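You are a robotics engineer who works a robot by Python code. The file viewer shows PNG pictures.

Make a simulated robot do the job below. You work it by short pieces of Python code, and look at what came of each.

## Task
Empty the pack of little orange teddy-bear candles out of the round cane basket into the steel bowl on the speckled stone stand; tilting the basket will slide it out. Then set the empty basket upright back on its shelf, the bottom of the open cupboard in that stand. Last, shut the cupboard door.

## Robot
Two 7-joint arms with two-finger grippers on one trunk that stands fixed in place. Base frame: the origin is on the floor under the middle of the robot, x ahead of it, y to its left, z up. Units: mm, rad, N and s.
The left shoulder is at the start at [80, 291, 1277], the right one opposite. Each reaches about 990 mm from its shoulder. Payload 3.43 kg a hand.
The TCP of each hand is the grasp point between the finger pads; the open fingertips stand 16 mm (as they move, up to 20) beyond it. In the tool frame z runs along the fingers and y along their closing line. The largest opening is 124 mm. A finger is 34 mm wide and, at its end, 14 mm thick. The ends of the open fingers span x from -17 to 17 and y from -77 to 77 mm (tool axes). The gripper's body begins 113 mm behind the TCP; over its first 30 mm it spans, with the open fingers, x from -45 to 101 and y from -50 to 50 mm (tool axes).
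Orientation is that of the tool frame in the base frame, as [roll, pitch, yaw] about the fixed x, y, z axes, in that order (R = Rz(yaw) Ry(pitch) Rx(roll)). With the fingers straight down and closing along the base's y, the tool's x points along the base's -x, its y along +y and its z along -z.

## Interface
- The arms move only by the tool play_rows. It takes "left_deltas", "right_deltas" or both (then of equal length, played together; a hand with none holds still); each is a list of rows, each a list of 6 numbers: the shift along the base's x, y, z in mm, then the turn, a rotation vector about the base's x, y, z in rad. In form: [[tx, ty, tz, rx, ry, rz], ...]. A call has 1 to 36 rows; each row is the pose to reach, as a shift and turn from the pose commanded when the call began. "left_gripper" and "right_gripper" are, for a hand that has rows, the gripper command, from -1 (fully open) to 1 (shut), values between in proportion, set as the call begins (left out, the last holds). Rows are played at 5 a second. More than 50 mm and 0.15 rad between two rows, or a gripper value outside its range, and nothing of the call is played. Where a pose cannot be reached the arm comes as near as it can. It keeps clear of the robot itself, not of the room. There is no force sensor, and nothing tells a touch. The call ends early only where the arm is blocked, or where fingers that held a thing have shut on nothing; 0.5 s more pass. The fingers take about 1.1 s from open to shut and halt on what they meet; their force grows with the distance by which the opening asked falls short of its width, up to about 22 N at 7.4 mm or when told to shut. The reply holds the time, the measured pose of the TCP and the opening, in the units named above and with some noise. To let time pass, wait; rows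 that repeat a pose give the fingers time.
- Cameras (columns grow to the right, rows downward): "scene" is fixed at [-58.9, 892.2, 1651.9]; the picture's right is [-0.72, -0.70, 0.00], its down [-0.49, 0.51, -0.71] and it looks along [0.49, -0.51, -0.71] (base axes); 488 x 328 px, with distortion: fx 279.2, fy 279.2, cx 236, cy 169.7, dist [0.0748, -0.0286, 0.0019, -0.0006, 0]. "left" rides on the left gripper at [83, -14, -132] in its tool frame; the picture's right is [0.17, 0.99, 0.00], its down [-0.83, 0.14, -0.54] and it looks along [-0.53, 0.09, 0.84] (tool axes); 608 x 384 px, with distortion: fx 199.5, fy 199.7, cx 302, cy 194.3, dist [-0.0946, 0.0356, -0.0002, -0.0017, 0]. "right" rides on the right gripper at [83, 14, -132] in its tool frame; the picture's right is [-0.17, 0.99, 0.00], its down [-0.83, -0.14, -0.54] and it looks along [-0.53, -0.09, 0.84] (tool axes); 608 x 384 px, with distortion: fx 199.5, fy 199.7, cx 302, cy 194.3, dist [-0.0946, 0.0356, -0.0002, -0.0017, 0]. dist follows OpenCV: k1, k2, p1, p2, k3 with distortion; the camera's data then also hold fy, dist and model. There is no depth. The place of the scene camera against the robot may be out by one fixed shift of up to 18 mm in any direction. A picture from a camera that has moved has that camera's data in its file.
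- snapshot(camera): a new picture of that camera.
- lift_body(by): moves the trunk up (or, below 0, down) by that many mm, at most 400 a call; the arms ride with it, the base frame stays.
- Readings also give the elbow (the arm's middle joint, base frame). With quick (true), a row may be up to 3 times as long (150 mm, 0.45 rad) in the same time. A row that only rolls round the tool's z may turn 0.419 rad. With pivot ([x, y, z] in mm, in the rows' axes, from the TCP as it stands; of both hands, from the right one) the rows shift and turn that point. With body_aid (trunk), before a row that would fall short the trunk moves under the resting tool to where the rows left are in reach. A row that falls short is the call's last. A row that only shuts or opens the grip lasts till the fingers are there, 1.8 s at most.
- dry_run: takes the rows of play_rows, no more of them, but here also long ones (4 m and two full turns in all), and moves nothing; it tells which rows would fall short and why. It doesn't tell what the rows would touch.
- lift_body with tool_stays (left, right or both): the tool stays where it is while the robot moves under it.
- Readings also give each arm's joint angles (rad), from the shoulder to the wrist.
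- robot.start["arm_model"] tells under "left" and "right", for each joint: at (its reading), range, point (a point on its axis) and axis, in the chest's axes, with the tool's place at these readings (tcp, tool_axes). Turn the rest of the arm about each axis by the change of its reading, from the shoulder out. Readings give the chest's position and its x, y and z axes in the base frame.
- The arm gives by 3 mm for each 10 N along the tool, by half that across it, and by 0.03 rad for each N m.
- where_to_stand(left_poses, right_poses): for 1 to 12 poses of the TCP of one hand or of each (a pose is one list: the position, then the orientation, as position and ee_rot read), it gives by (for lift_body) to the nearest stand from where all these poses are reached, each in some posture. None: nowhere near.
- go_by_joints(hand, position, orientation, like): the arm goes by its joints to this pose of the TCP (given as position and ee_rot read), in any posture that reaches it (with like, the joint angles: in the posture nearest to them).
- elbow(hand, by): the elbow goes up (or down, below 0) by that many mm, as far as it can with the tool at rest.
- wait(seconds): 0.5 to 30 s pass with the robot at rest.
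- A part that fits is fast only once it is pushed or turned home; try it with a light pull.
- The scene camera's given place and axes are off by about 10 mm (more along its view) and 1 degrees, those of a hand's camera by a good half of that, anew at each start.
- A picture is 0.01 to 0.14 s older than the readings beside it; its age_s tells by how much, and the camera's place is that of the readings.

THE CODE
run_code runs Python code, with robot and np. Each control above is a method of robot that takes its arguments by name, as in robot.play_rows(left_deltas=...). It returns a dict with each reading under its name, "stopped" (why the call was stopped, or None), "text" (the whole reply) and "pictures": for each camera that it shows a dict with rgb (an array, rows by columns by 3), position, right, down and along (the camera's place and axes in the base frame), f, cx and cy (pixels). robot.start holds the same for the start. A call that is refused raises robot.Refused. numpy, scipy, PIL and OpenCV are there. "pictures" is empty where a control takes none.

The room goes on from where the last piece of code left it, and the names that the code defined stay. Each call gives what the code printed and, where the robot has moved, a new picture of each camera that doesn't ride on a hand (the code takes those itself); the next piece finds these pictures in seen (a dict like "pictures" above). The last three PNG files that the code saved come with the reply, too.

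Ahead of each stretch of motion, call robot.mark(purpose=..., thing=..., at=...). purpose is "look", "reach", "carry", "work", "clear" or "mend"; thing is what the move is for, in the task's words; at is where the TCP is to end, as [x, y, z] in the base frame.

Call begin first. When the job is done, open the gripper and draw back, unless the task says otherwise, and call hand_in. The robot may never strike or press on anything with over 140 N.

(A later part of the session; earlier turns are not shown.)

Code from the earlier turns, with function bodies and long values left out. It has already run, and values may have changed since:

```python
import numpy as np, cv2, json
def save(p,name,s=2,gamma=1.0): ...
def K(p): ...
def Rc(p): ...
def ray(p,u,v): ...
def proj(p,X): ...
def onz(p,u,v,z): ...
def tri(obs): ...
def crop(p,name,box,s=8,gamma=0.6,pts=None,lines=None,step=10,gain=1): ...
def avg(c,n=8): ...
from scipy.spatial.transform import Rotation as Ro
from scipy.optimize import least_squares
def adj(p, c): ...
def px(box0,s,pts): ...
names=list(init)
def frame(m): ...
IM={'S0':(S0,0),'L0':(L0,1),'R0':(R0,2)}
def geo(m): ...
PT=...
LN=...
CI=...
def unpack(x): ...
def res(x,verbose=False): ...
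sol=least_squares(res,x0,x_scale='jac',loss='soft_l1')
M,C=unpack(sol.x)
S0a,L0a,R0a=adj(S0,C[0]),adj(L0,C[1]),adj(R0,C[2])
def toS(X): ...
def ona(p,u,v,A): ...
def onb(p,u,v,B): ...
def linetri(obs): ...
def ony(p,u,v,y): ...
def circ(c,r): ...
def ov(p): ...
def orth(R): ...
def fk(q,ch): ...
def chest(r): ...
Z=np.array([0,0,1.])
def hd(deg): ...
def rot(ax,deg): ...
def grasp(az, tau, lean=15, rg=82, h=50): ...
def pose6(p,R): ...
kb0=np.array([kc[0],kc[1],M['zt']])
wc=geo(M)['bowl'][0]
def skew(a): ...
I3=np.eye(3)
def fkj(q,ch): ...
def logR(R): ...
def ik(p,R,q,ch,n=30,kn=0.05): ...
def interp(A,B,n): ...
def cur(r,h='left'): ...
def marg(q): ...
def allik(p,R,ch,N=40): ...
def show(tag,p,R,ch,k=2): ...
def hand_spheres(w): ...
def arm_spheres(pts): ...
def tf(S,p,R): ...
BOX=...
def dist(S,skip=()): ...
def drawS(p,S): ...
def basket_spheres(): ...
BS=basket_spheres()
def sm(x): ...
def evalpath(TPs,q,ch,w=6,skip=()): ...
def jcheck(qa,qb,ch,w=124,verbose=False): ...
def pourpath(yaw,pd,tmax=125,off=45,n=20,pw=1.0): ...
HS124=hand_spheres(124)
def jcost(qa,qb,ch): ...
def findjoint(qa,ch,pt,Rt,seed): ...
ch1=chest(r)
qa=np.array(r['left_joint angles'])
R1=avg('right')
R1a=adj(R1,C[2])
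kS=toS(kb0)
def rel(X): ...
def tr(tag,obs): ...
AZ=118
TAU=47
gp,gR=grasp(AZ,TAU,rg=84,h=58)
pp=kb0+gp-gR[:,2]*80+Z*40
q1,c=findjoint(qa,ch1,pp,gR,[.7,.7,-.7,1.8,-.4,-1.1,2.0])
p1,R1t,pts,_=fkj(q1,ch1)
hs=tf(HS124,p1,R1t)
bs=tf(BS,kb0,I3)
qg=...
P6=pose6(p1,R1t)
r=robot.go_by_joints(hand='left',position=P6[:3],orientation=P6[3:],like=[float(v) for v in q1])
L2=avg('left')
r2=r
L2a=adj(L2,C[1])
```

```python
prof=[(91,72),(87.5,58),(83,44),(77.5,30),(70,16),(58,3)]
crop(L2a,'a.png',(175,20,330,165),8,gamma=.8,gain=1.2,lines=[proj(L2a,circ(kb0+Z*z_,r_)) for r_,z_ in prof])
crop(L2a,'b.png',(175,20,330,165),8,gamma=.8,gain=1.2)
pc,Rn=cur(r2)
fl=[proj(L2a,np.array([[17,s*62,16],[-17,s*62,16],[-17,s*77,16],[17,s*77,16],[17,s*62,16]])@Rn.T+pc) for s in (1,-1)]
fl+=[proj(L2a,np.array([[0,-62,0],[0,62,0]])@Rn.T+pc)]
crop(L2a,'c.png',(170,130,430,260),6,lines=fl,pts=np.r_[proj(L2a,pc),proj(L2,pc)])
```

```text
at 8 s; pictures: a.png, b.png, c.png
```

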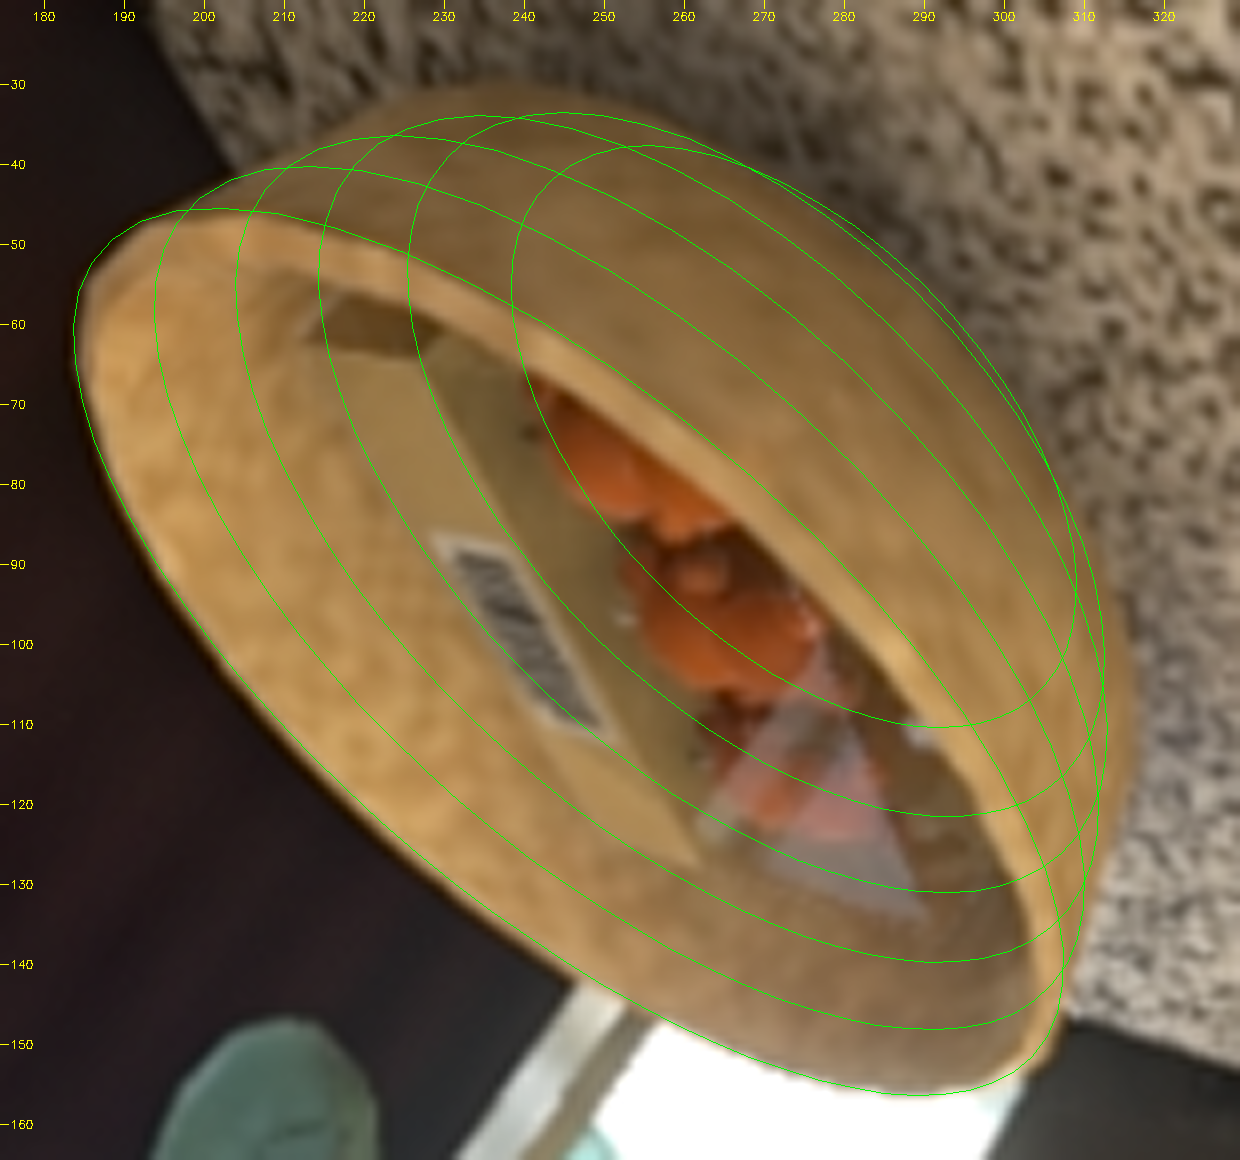

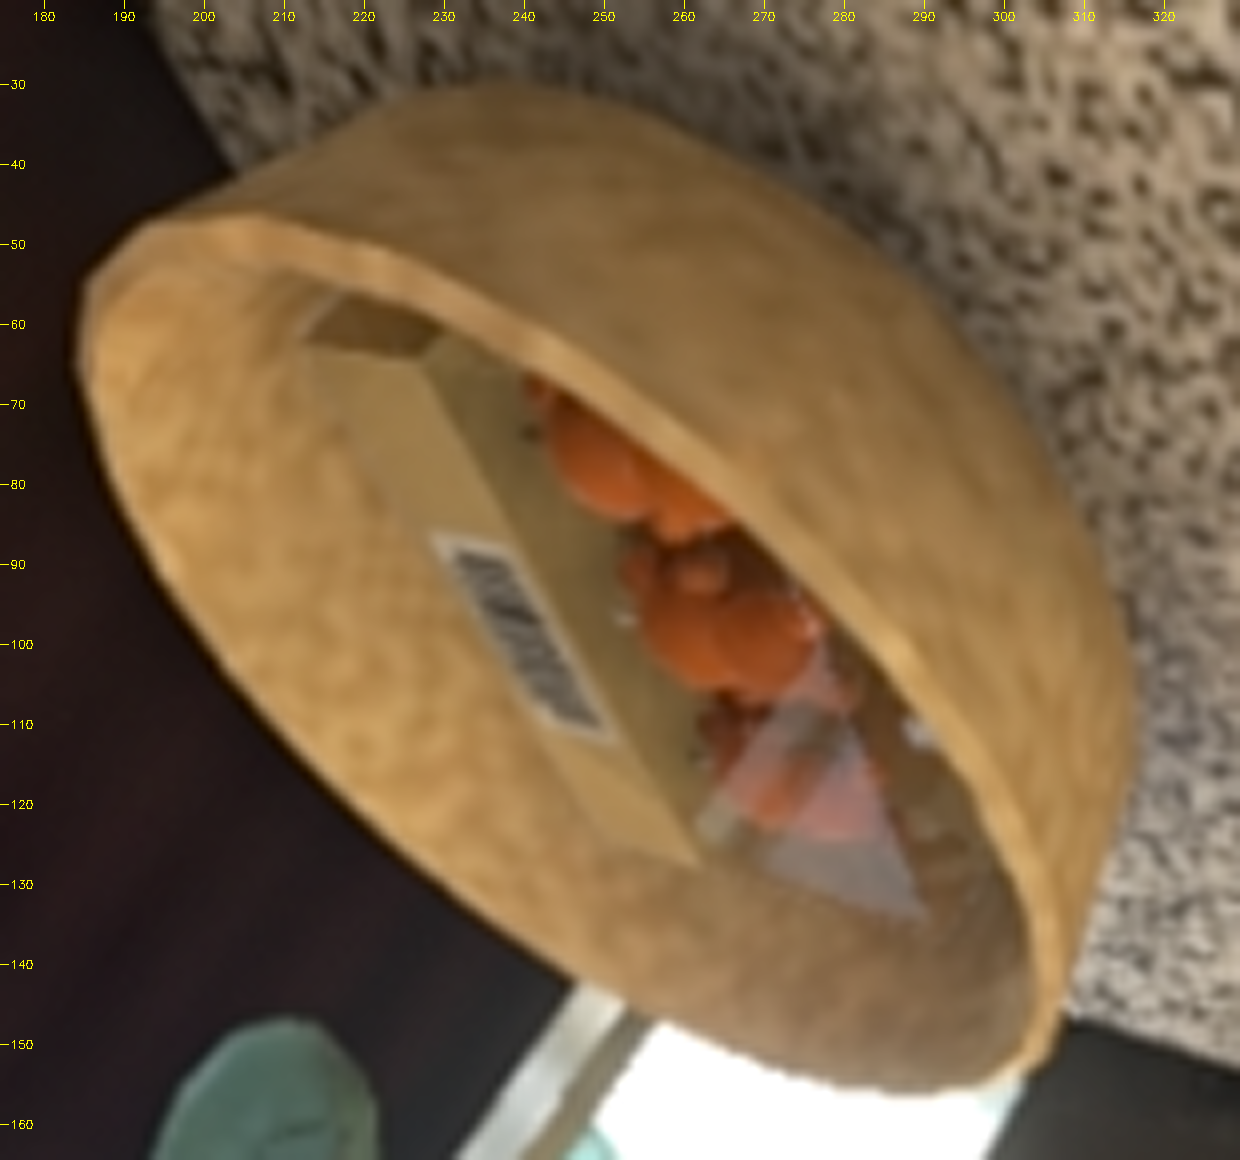

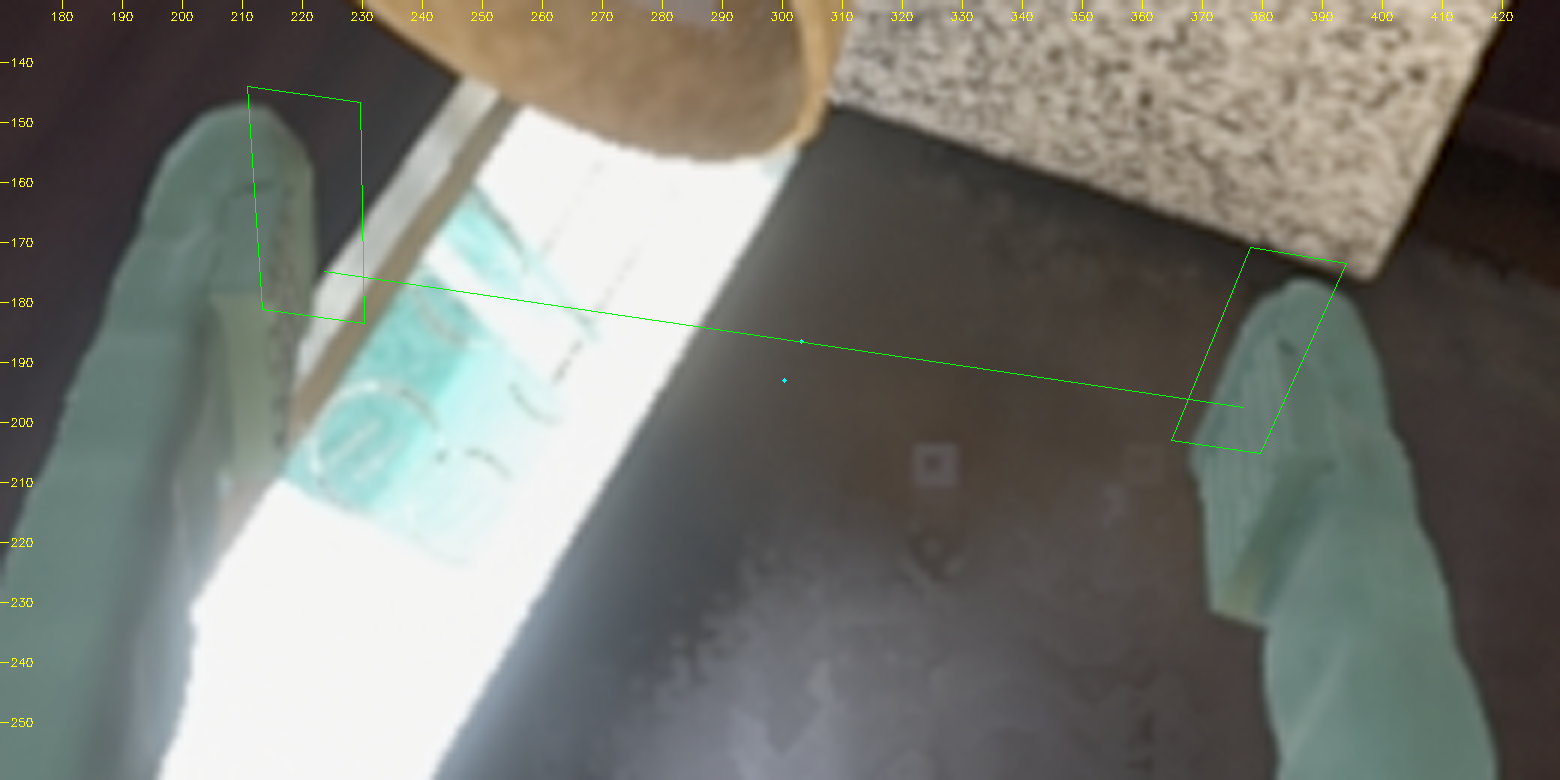

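```python
IM.update({'L2':(L2,1),'R1':(R1,2)})
LN=[l for l in LN if not (l[0]=='R0' and l[1]=='uR')]
PT+=[('L2','tFL',398.5,176),('R1','tFL',579.7,169.3),('R1','tFR',503.5,60.3)]
LN+=[('L2','tFL','tFR',px((0,0),2.5,[(1216,2),(1110,210)])),('L2','tFL','tBL',px((170,130),6,[(835,103),(1100,190)])),('L2','uR','uL',px((175,20),8,[(152,5),(235,170)]))]
CI+=[('L2','bask',px((175,20),8,[(75,350),(88,280),(145,226),(240,212),(380,247),(560,338),(750,478),(900,635),(1020,805),(1062,960),(1048,1055),(940,1095),(780,1076),(580,980),(380,835),(220,670),(115,490)]))]
FP=[((217,210),(371.5,231),(12,62,-18),(4,3,5)),((205.5,179),(392,207),(15,68,0),(4,4,8)),((210,146.7),(387,176),(12,70,16),(3,2.5,1.5)),((166.1,326.1),(423.7,345.7),(25,45,-100),(10,10,10))]
NB=len(names)+18
def res2(x,verbose=False):
    r=list(res(x[:NB],verbose));m,C_=unpack(x[:NB]);c=adj(L2,C_[1])
    for (ul,ur,pr,sg),X in zip(FP,x[NB:].reshape(-1,3)):
        e=np.r_[proj(c,Rn@(X*[1,-1,1])+pc)[0]-ul,proj(c,Rn@X+pc)[0]-ur];r+=list(e/1.0)+list((X-pr)/sg)
        if verbose: print(X,e)
    return np.array(r)
sol2=least_squares(res2,np.r_[sol.x,np.array([f[2] for f in FP],float).ravel()],x_scale='jac',loss='soft_l1');res2(sol2.x,True)
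M2,C2=unpack(sol2.x[:NB]);print({k:round(float(M2[k]),3) for k in names});print(C2);g2=geo(M2);print(g2['bowl'],g2['bask'])
```

```text
L0 cRb [-1.583  0.147]
L0 hB [ 1.038 -1.27 ]
S0 hB [-0.139 -1.215]
R0 tBR [-0.568 -1.131]
L0 fR [1.702 0.168]
L0 tFL tBL [0.17  2.067]
L0 hT dT [ 0.756 -0.892]
S0 bowl [ 0.3 -0.9 -0.1  0.3  0.3 -0.   0.1 -0.1  0.   0.1  0.2  0.6]
L0 bowl [-0.5  1.5  1.5 -0.2 -0.3 -0.1  0.1  0.1 -0.  -0.1  0.8]
R0 bowl [-0.1  0.3  0.1 -0.  -0.7 -0.3  0.1 -0.1  0.3  0.1 -0.2 -0.8]
S0 bask [ 0.1  0.6  0.7  0.5  0.2  0.4  0.4  0.7  0.4  0.1 -0.4]
L0 bask [-0.4  0.  -0.4 -0.2  0.3 -0.2 -0.1 -0.4  0.2  1.5  2.2]
R0 bask [ 0.1 -1.3 -0.7  0.2 -0.1 -0.4 -0.1 -0.5  0.6 -0.3  0. ]
L2 bask [-0.1 -0.2 -0.   0.3  0.2  0.1  0.2 -0.2  0.2 -0.8  0.1 -1.1  0.1  0.4  0.9  1.  -0.2]
[-11.139  57.164 -22.438] [-0.352  0.007 -0.116 -0.302]
[ 12.622  63.421 -22.207] [-0.586  0.132 -0.408 -0.437]
[18.639 73.541 16.305] [ 1.582  0.682  1.36  -0.072]
[  14.346   40.391 -107.748] [-0.023  0.404  0.056 -0.506]
{'ox': 365.937, 'oy': 171.926, 'th': 0.785, 'zt': 882.526, 'W': 542.507, 'tk': 45.425, 'D': 314.604, 'Dall': 559.644, 'cs': 5.878, 'cf': 29.21, 'zf': 107.27, 'zb': 88.37, 'phi': 1.531, 'DL': 537.409, 'zd': 830.013, 'zdb': 103.987, 'ha': 521.806, 'hb': 21.853, 'cb': 541.048, 'wa': 114.288, 'wb': 215.155, 'wr': 99.633, 'wz': 968.942, 'ka': 390.559, 'kb': 206.474, 'kr': 90.768, 'kz': 954.244, 'us': 9.542, 'toe': 78.956}
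[[ 4.841 12.166 -0.872 -0.007  0.005 -0.013]
 [-0.144  1.242  0.523  0.002  0.003 -0.005]
 [ 1.945 -6.415 -1.347 -0.007  0.003 -0.005]]
(array([598.835, 100.429, 968.942]), np.float64(99.63344623919247)) (array([788.199, 301.781, 954.244]), np.float64(90.76777364936001))
at 8 s; pictures: none, as the robot has not moved
```

```python
M,C=M2,C2
F=frame(M);av=np.array([np.cos(M['th']),np.sin(M['th']),0]);bv=np.array([av[1],-av[0],0]);O=F(0,0,0)
kc=geo(M)['bask'][0];wc=geo(M)['bowl'][0];kb0=np.array([kc[0],kc[1],M['zt']])
BOX['slab']=((0,0,837),(543,560,883))
AZ=115;TAU=47
gp,gR=grasp(AZ,TAU,rg=84,h=60.5)
G=(kb0+gp,gR)
cmd=(p1.copy(),R1t.copy())
def rows(Ps,c=None):
    c=c or cmd
    return [[float(v) for v in np.r_[p-c[0],logR(R@c[1].T)]] for p,R in Ps]
def steps(Ps,c=None):
    A=[c or cmd]+list(Ps);return max(np.linalg.norm(b[0]-a[0]) for a,b in zip(A,A[1:])).round(1),max(np.linalg.norm(logR(b[1]@a[1].T)) for a,b in zip(A,A[1:])).round(3)
def play(Ps,g=None,**k):
    global cmd
    if g is not None: k['left_gripper']=float(g)
    r=robot.play_rows(left_deltas=rows(Ps),**k);print(r['text'])
    cmd=Ps[-1] if not r['stopped'] else cur(r)
    m=cur(r);print('err',(m[0]-Ps[-1][0]).round(1),logR(m[1]@Ps[-1][1].T),'stopped',r['stopped']);return r
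def bez(pts,s):
    pts=[np.array(p,float) for p in pts]
    while len(pts)>1: pts=[a*(1-s)+b*s for a,b in zip(pts,pts[1:])]
    return pts[0]
wup=Z*np.cos(np.radians(15))+hd(AZ)*np.sin(np.radians(15))
ad=wup*0.6-gR[:,2]*0.4;ad/=np.linalg.norm(ad)
PRE=(G[0]+ad*52+gR[:,1]*2,gR)
w_=logR(gR@cmd[1].T)
app=[(bez([cmd[0],PRE[0]+ad*35,PRE[0]],sm(s)),Ro.from_rotvec(w_*sm(s*1.15)).as_matrix()@cmd[1]) for s in np.linspace(0,1,8)[1:]]
print(steps(app),PRE[0],G[0])
for yaw,pw in ((-50,2),(-60,1.5),(-60,2),(-70,1.5)):
    PP=[(p+R@gp,R@gR) for p,R in pourpath(yaw,-135,pw=pw,tmax=130,n=24)]
    print(yaw,pw,robot.dry_run(left_deltas=rows(app+PP))['text'])
```

```text
(np.float64(18.6), np.float64(0.03)) [731.513 384.243 990.133] [752.699 377.911 943.026]
-50 2 every row is in reach
-60 1.5 every row is in reach
-60 2 every row is in reach
-70 1.5 every row is in reach
at 8 s; pictures: scene
```

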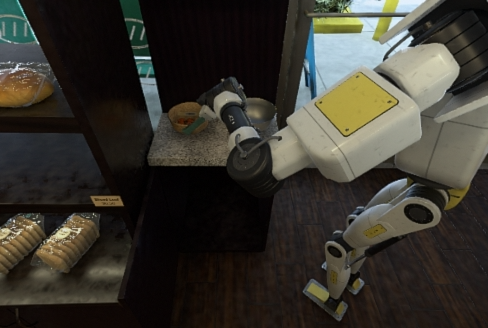

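```python
robot.mark(purpose='reach',thing='round cane basket',at=[float(v) for v in G[0].round()])
r=play(app,g=0.6)
L3=avg('left',4);L3a=adj(L3,C[1]);S3a=adj(avg('scene',4),C[0])
prof=[(90.8,71.7),(87,58),(83.5,44),(80,30),(75,16),(58,3)]
pc3,R3=cur(r)
def pads(p,pc_,R_,w): return [proj(p,np.array([[15,s*w/2,18],[-15,s*w/2,18],[-12,s*w/2,-20],[12,s*w/2,-20],[15,s*w/2,18]])@R_.T+pc_) for s in (1,-1)]
crop(L3a,'a.png',(100,0,420,260),4.5,gamma=.8,lines=[proj(L3a,circ(kc,90.8)),proj(L3a,np.array([pc3,G[0]]))]+pads(L3a,pc3,R3,r['left_width']),step=20)
crop(S3a,'b.png',(155,80,235,145),14,gamma=.7)
```

```text
clock: 9.7
left_position: [730.1, 383.8, 991.1]
left_ee_rot: [-2.767, 0.782, -2.434]
left_width: 25.2
left_joint angles: [0.915, 0.677, -0.892, 1.408, -0.368, -0.883, 1.77]
left_elbow: [248.0, 513.5, 1208.1]
right_position: [395.0, -371.7, 1357.7]
right_ee_rot: [3.141, 0.003, 3.14]
right_width: 124.1
right_joint angles: [-0.068, 2.531, 0.466, 2.075, -1.035, 0.782, 2.667]
right_elbow: [128.9, -497.7, 1735.1]
left joints allow a turn about the tool's z of: [5.934, -2.793]
trunk travel left (down, up): [-573.0, 17.0]
chest position: [-0.8, 0.0, 1434.0]
chest axes: [[0.9829, 0.0, -0.1843], [0.0, 1.0, 0.0], [0.1843, 0.0, 0.9829]]
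err [-1.4 -0.4  1. ] [-0.002  0.002  0.   ] stopped None
at 10 s; pictures: scene, a.png, b.png
```

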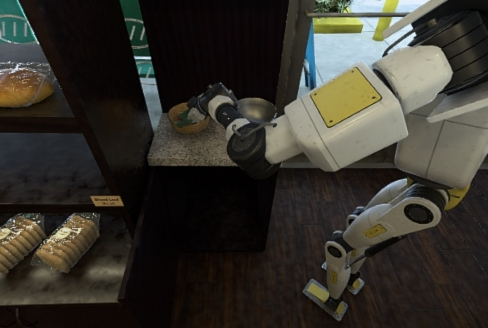

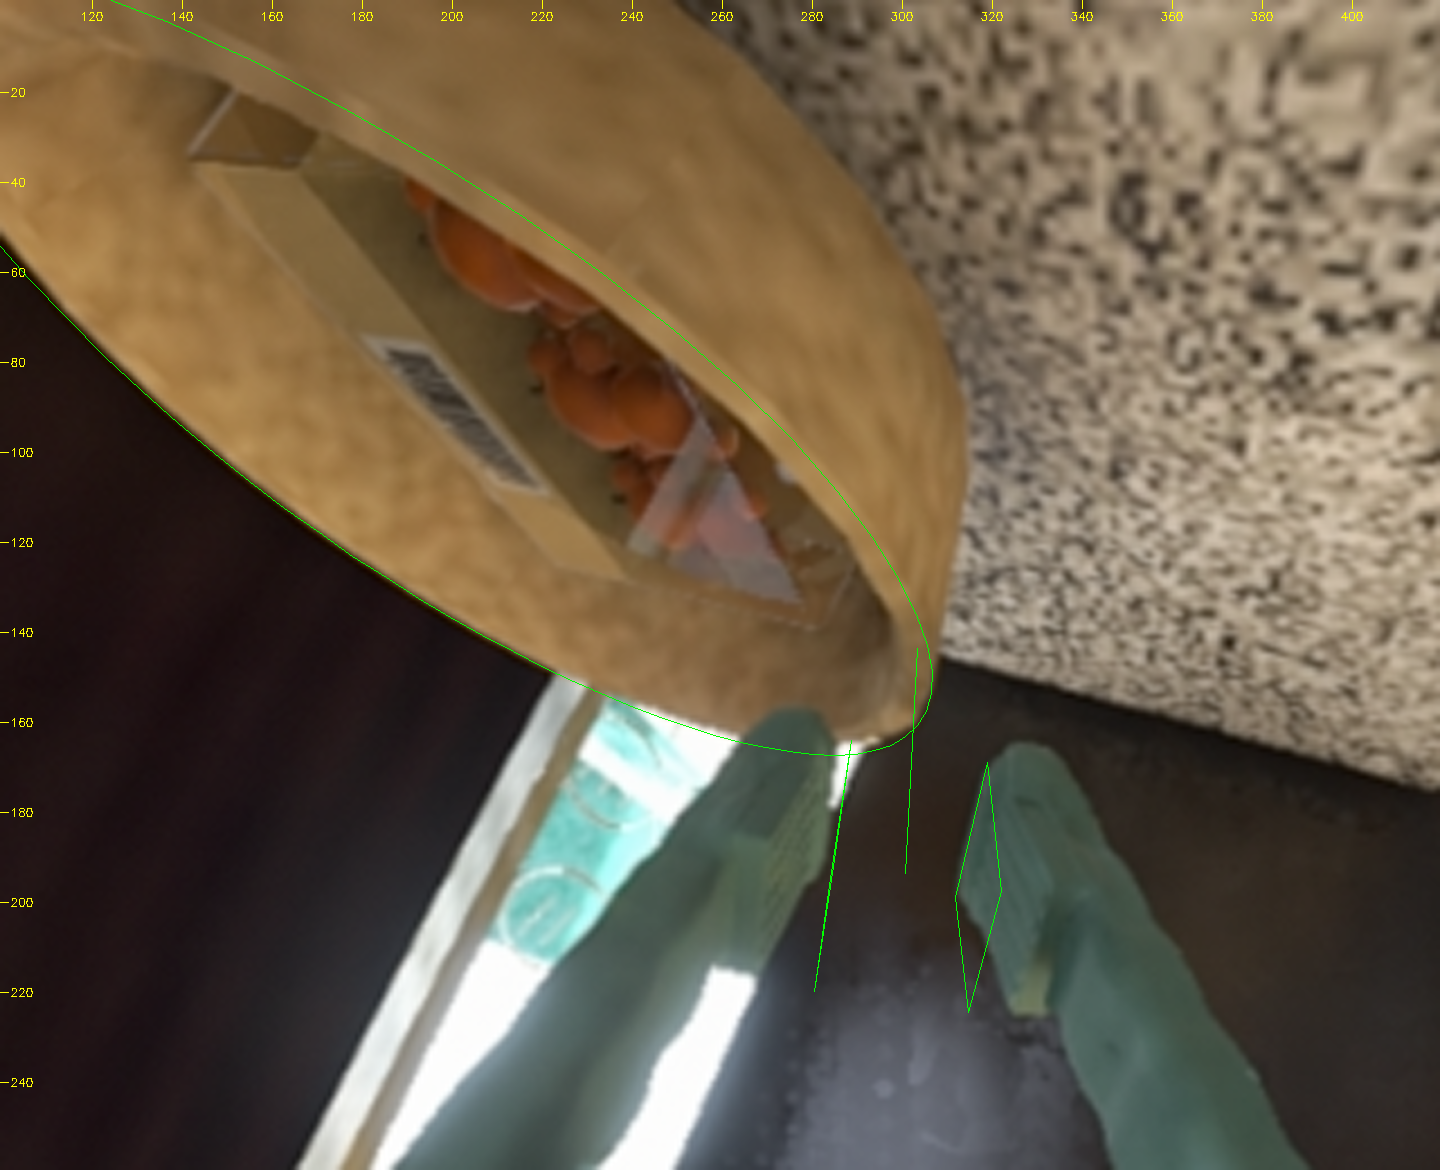

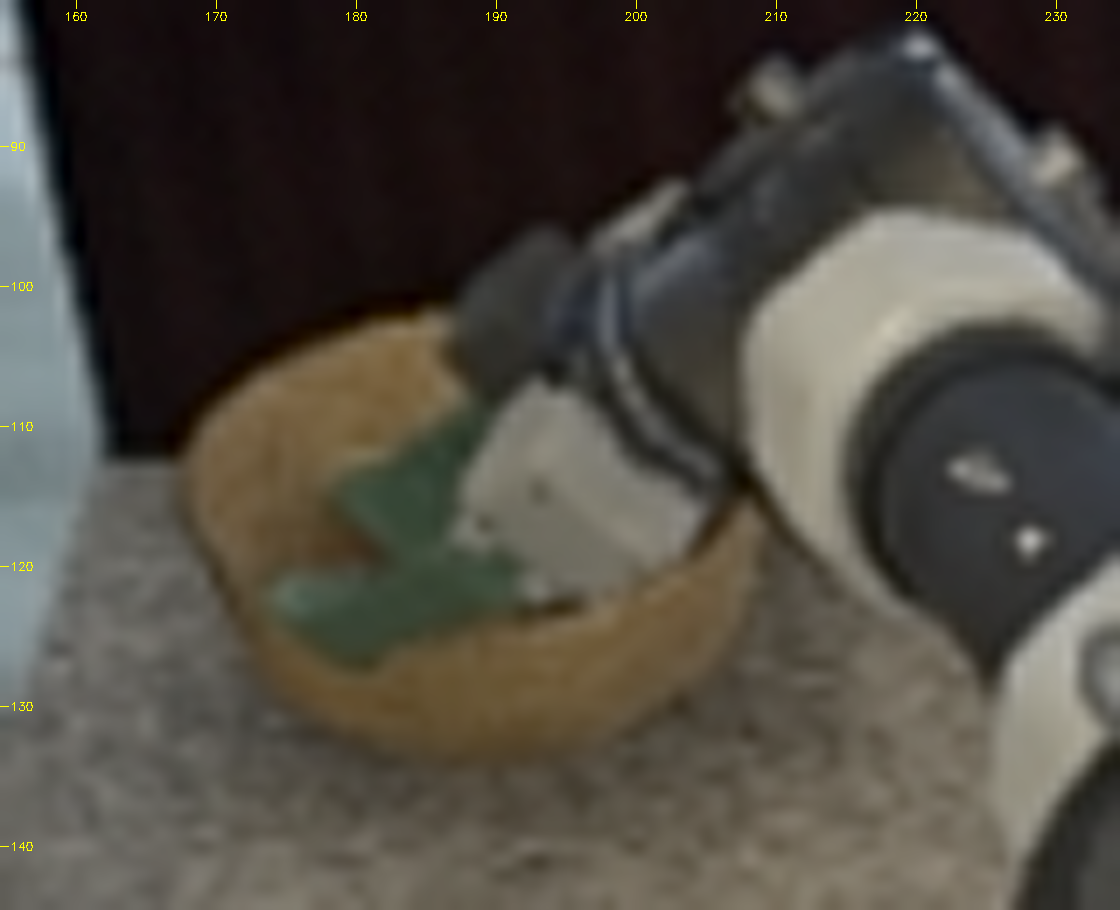

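```python
AZ=109
tp,gR=grasp(AZ,TAU,rg=82,h=49.5);gp=tp-15*gR[:,2]
G=(kb0+gp,gR);print(G[0],rel(G[0]))
w_=logR(gR@cmd[1].T)
dn=[(cmd[0]+(G[0]+[0.8,0.3,-0.6]-cmd[0])*sm(s),Ro.from_rotvec(w_*sm(s*1.3)).as_matrix()@cmd[1]) for s in np.linspace(0,1,7)[1:]]
robot.mark(purpose='reach',thing='round cane basket',at=[float(v) for v in G[0].round()])
r=play(dn)
L4=avg('left',4);L4a=adj(L4,C[1]);R4a=adj(avg('right',4),C[2])
crop(L4a,'a.png',(0,0,450,300),3.3,gamma=.8,lines=[proj(L4a,circ(kc,90.8))],step=20)
crop(R4a,'b.png',(470,150,580,230),12,gamma=0.8,gain=1.5)
```

```text
[750.268 378.246 941.908] [ 27. -80.  57.]
clock: 11.3
left_position: [752.0, 379.1, 940.2]
left_ee_rot: [-2.77, 0.782, -2.538]
left_width: 25.2
left_joint angles: [0.937, 0.625, -0.976, 1.213, -0.274, -0.675, 1.658]
left_elbow: [256.2, 492.4, 1202.6]
right_position: [395.0, -371.7, 1357.7]
right_ee_rot: [3.141, 0.003, 3.14]
right_width: 124.1
right_joint angles: [-0.066, 2.531, 0.466, 2.075, -1.035, 0.782, 2.667]
right_elbow: [128.9, -497.7, 1735.1]
left joints allow a turn about the tool's z of: [5.76, -2.793]
trunk travel left (down, up): [-573.0, 17.0]
chest position: [-0.7, 0.0, 1434.0]
chest axes: [[0.9828, 0.0, -0.1846], [0.0, 1.0, 0.0], [0.1846, 0.0, 0.9828]]
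err [ 0.9  0.6 -1.1] [0.    0.003 0.003] stopped None
at 11 s; pictures: scene, a.png, b.png
```

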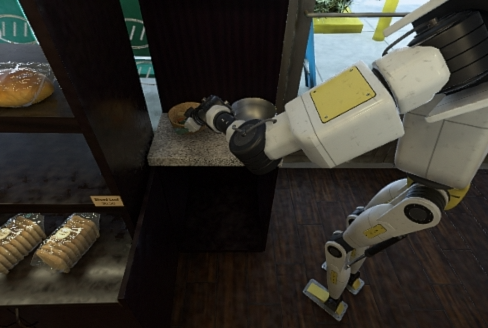

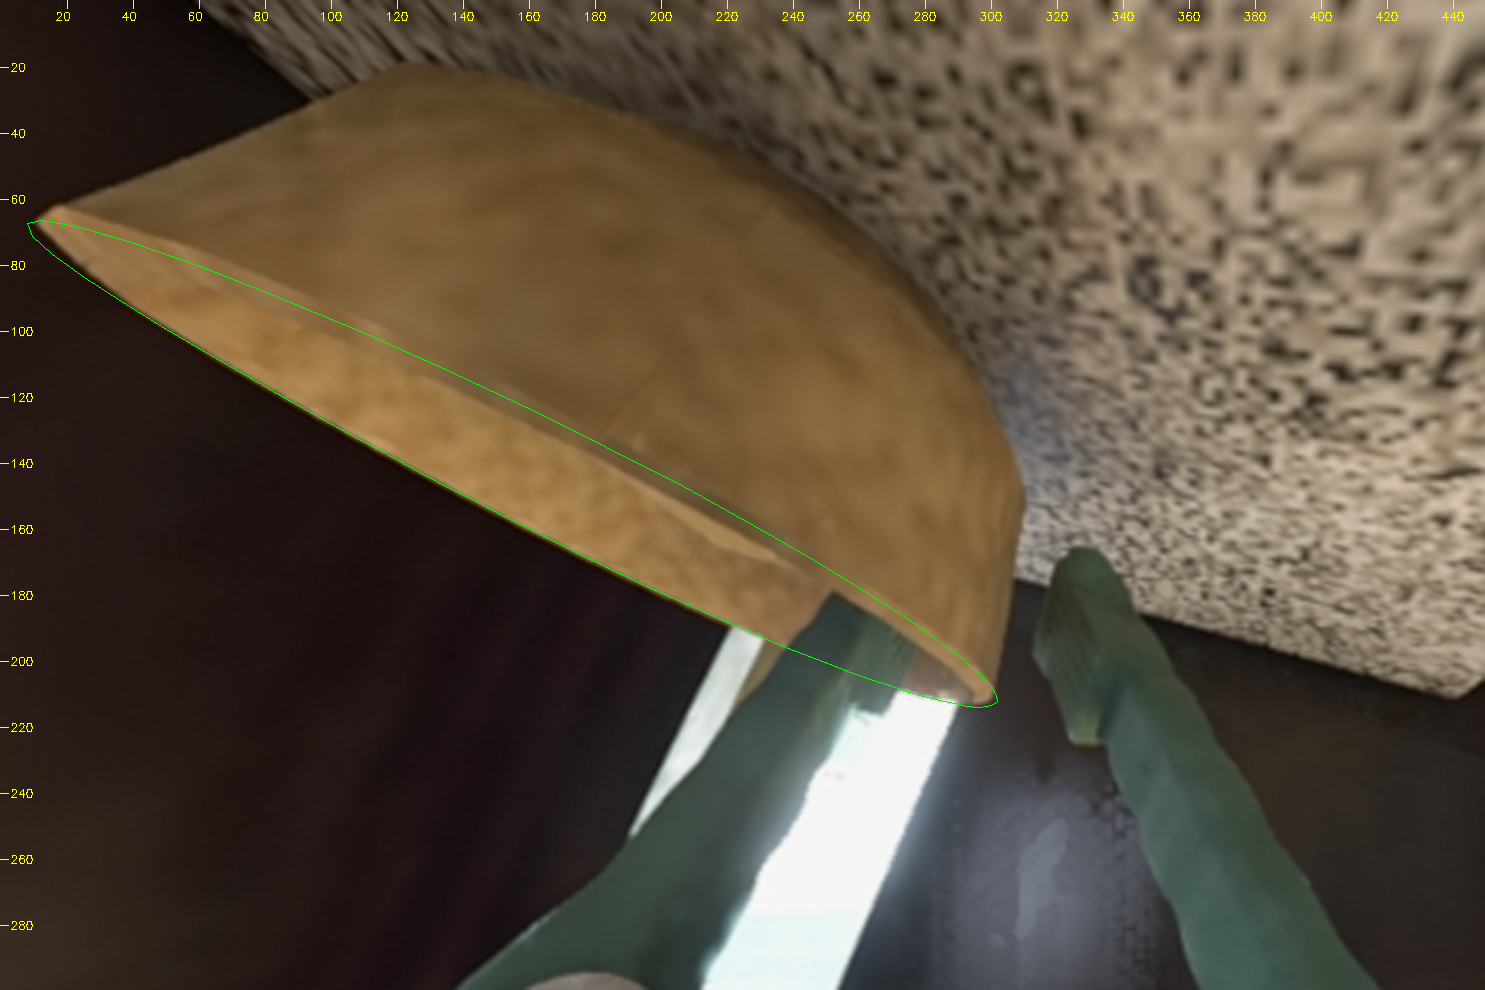

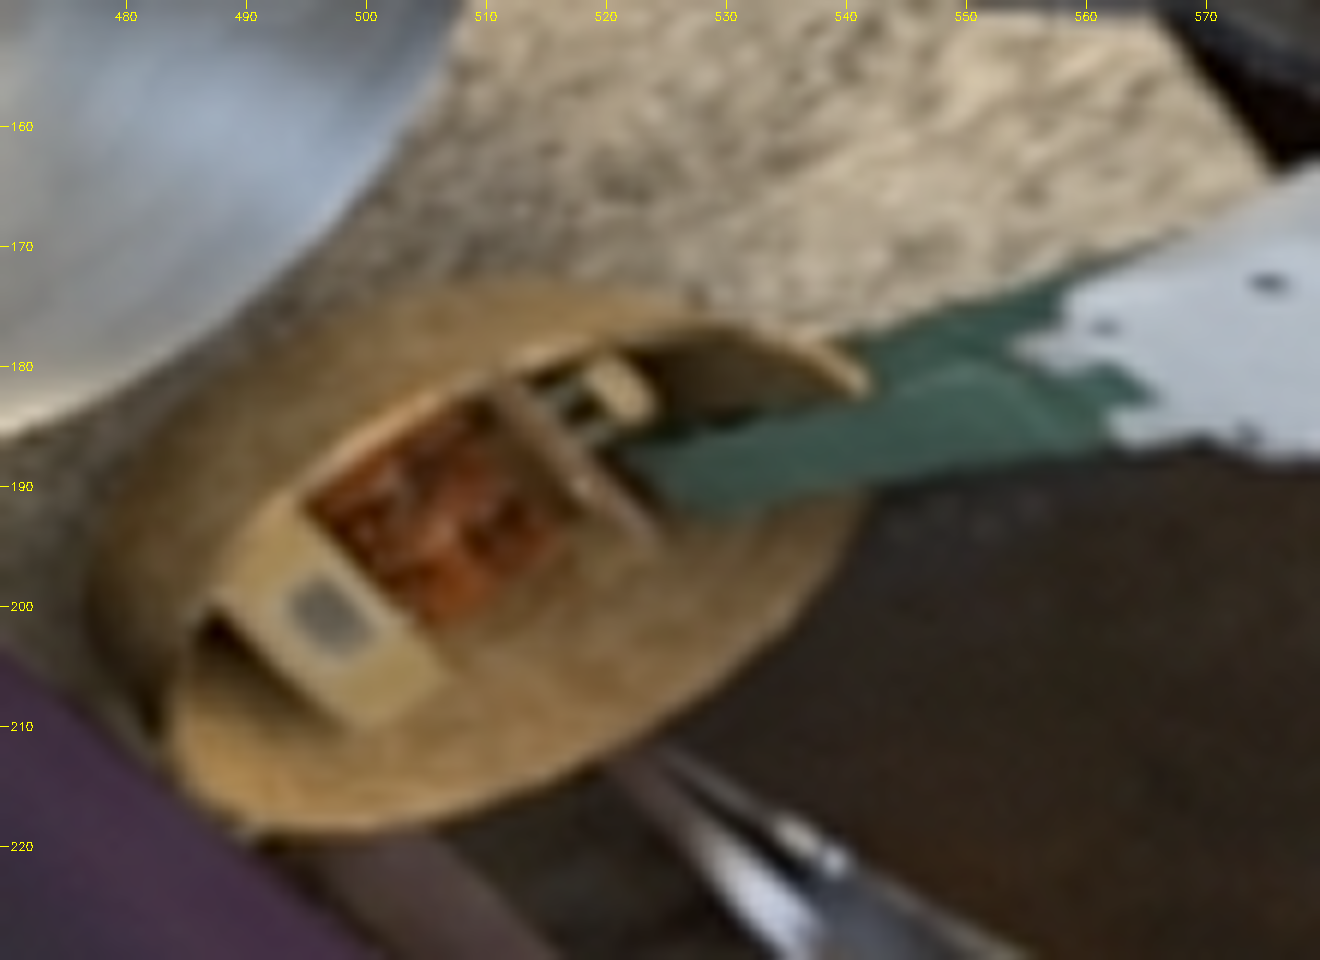

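```python
r=play([cmd],g=1);rg_=r
L5=avg('left',4);L5a=adj(L5,C[1]);R5a=adj(avg('right',4),C[2])
crop(L5a,'a.png',(0,0,450,300),3.3,gamma=.8,lines=[proj(L5a,circ(kc,90.8))],step=20)
crop(R5a,'b.png',(470,150,580,230),10,gamma=0.8,gain=1.5)
```

```text
clock: 12.0
left_position: [752.7, 377.9, 941.3]
left_ee_rot: [-2.776, 0.782, -2.545]
left_width: 8.1
left_joint angles: [0.939, 0.625, -0.977, 1.211, -0.278, -0.674, 1.655]
left_elbow: [256.2, 492.4, 1202.6]
right_position: [395.4, -371.6, 1357.6]
right_ee_rot: [3.141, 0.003, 3.14]
right_width: 124.1
right_joint angles: [-0.066, 2.531, 0.466, 2.075, -1.035, 0.782, 2.667]
right_elbow: [128.9, -497.7, 1735.1]
left joints allow a turn about the tool's z of: [5.76, -2.793]
trunk travel left (down, up): [-573.0, 17.0]
chest position: [-0.3, 0.1, 1433.9]
chest axes: [[0.9827, 0.0, -0.1851], [0.0, 1.0, -0.0001], [0.1851, 0.0001, 0.9827]]
err [ 1.6 -0.6 -0. ] [0.004 0.006 0.   ] stopped None
at 12 s; pictures: scene, a.png, b.png
```

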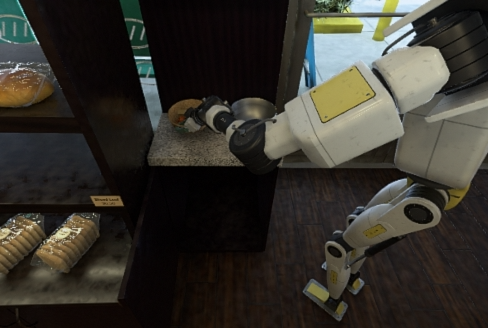

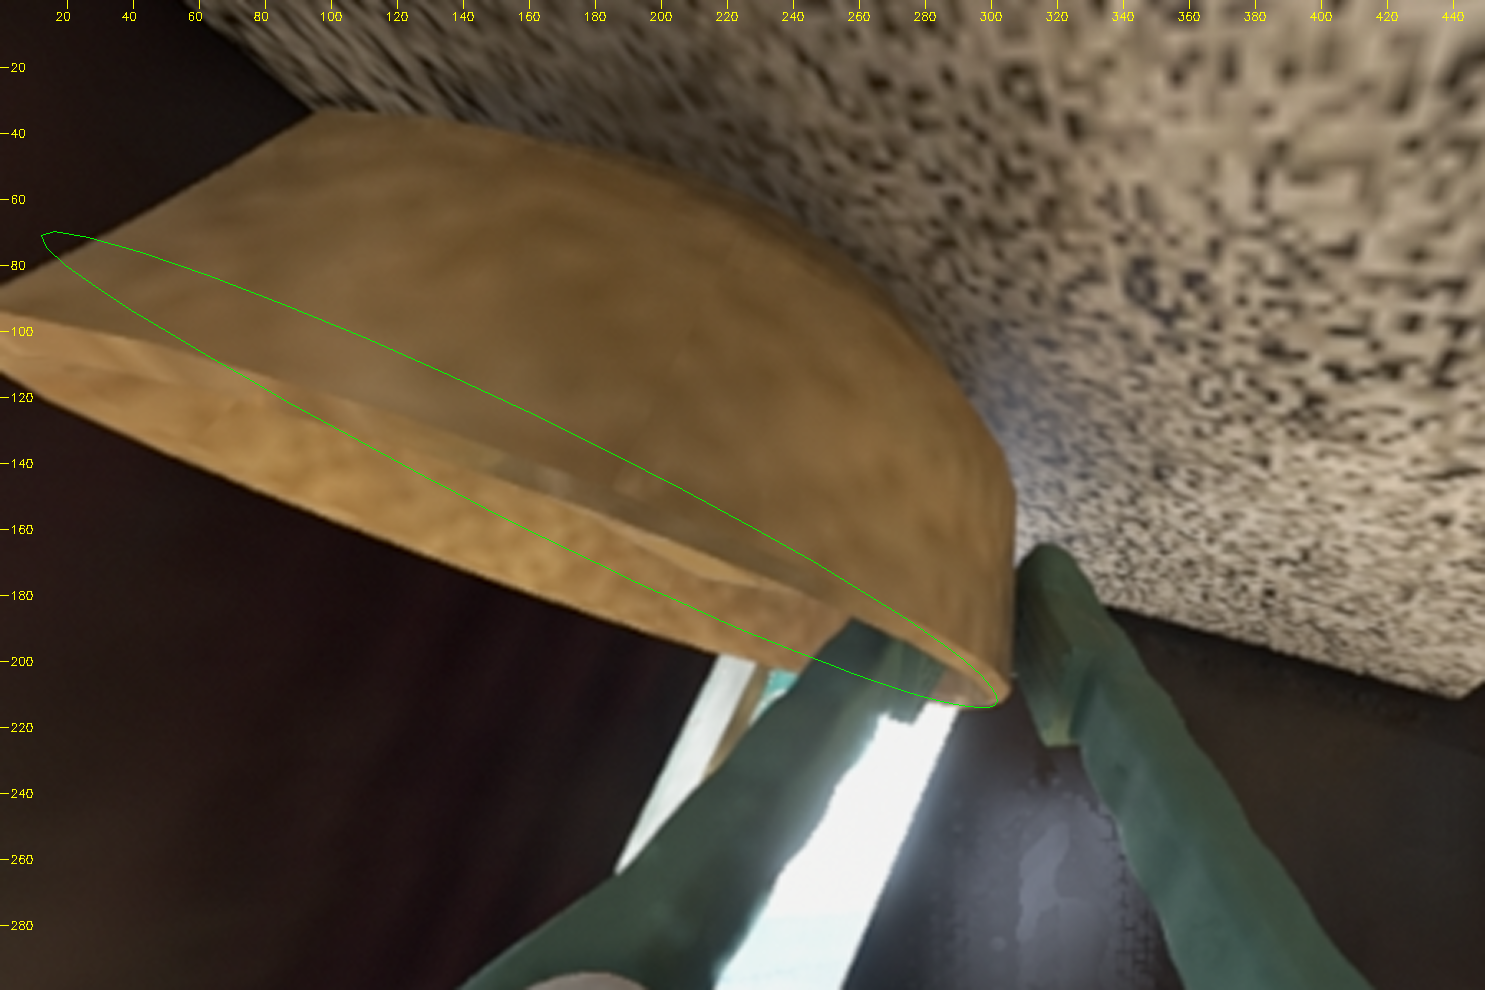

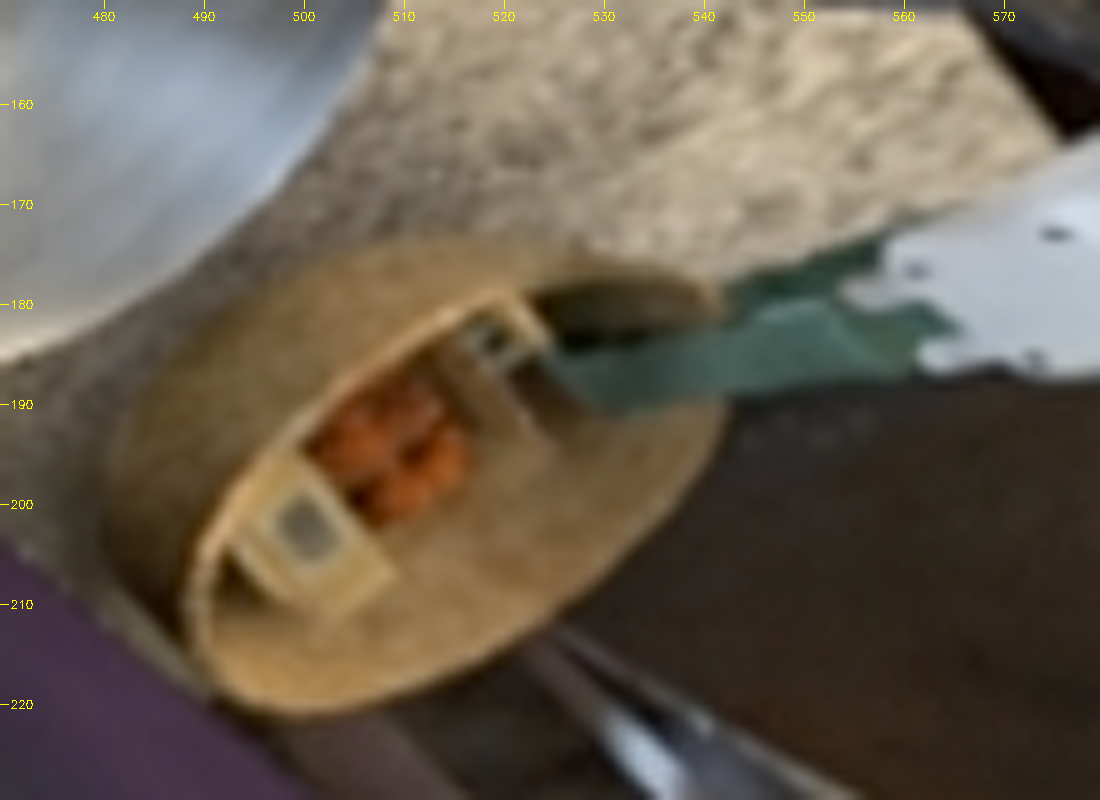

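```python
tt_=np.linspace(0,2*np.pi,241)
def ring(p,R,r_,z_): return np.c_[r_*np.cos(tt_),r_*np.sin(tt_),z_+0*tt_]@R.T+p
def cdist(q,u):
    a=q[:-1];d=q[1:]-a;s=np.clip(((u-a)*d).sum(1)/((d*d).sum(1)+1e-12),0,1);e=u-a-s[:,None]*d;i=np.argmin((e*e).sum(1));return np.linalg.norm(e[i])*np.sign(d[i,0]*e[i,1]-d[i,1]*e[i,0])
def nproj(c,X): Xc=(X-c['position'])@Rc(c).T;return Xc[:,:2]/Xc[:,2:]*c['f']
def npix(c,u): d=Rc(c)@ray(c,*u)[1];return d[:2]/d[2]*c['f']
from scipy.spatial import ConvexHull
def hull(c,p,R,pr):
    q=np.vstack([nproj(c,ring(p,R,r_,z_)) for r_,z_ in pr]);v=ConvexHull(q).vertices;return q[np.r_[v,v[0]]]
def bres(p,R,obs,pr):
    r=[]
    for c,kind,pts in obs:
        q=hull(c,p,R,pr) if kind=='sil' else nproj(c,ring(p,R,pr[0][0]-(5 if kind=='in' else 0),pr[0][1]))
        r+=[cdist(q,u) for u in pts]
    return r
def prep(obs): return [(c,k,[npix(c,u) for u in pts]) for c,k,pts in obs]
o4=prep([(L4a,'sil',px((0,0),3.3,[(37,220),(160,168),(300,108),(410,65),(520,80),(700,130),(850,215),(960,345),(1024,490),(1010,600),(990,702),(880,690),(730,625),(500,515),(300,400),(120,280)])),
 (L4a,'rim',px((0,0),3.3,[(180,240),(380,322)])),(L4a,'in',px((0,0),3.3,[(835,591),(910,635),(760,550)])),
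 (L3a,'sil',px((100,0),4.5,[(675,3),(800,130),(900,275),(968,420),(955,560),(930,690),(870,738),(560,675),(300,520),(100,345)])),
 (adj(L2,C[1]),'sil',px((175,20),8,[(75,350),(145,226),(300,148),(420,92),(520,82),(680,125),(850,225),(1000,375),(1100,545),(1137,680),(1110,860),(1048,1055),(940,1095),(780,1076),(580,980),(380,835),(220,670)]))])
def mkprof(x): return [(x[0],x[1]),(x[2],44),(x[3],22),(x[4],10),(50,0)]
s=least_squares(lambda x:np.r_[bres(kb0+[x[5],x[6],0],I3,o4,mkprof(x)),(x[:5]-[90.5,70,83.5,77,68])/5],[90.5,70,83.5,77,68,0,0],loss='soft_l1');print(s.x,np.abs(s.fun).mean());prof=mkprof(s.x);kbT=kb0+[s.x[5],s.x[6],0]
def fitb(obs,p0,R0):
    obs=prep(obs)
    def pose(x): return p0+x[:3],R0@Ro.from_rotvec([x[3]/100,x[4]/100,0]).as_matrix()
    s=least_squares(lambda x:np.r_[bres(*pose(x),obs,prof),x/60],np.zeros(5),loss='soft_l1');print('res',np.abs(s.fun).mean().round(2),np.abs(s.fun).max().round(1));return pose(s.x)
sil5=px((0,0),3.3,[(3,285),(160,197),(318,110),(450,120),(640,160),(800,230),(930,345),(1012,480),(1014,600),(1008,695),(900,700),(720,652),(500,575),(300,500),(100,420),(3,375)])
in5=px((0,0),3.3,[(855,618),(930,650),(760,580)])
bp,bR=fitb([(L5a,'sil',sil5),(L5a,'rim',px((0,0),3.3,[(3,313),(180,350)])),(L5a,'in',in5),
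 (R5a,'sil',px((470,150),10,[(103,500),(150,380),(300,275),(450,237),(300,716),(430,692),(560,618),(680,515)])),(R5a,'rim',px((470,150),10,[(185,600),(230,480),(350,365)]))],kbT,I3)
print(bp,bR[:,2],np.degrees(np.arccos(bR[2,2])))
def drawb(c,p,R): return [proj(c,ring(p,R,r_,z_)) for r_,z_ in (prof[0],prof[2],prof[3])]
crop(L5a,'a.png',(0,0,450,300),3.3,gamma=.8,lines=drawb(L5a,bp,bR),step=20)
```

```text
[91.151 70.789 85.95  79.642 68.58   1.949 -0.767] 1.1439759898354753
res 0.79 3.7
[788.351 296.339 893.989] [-0.042  0.1    0.994] 6.217934114667442
at 12 s; pictures: a.png
```

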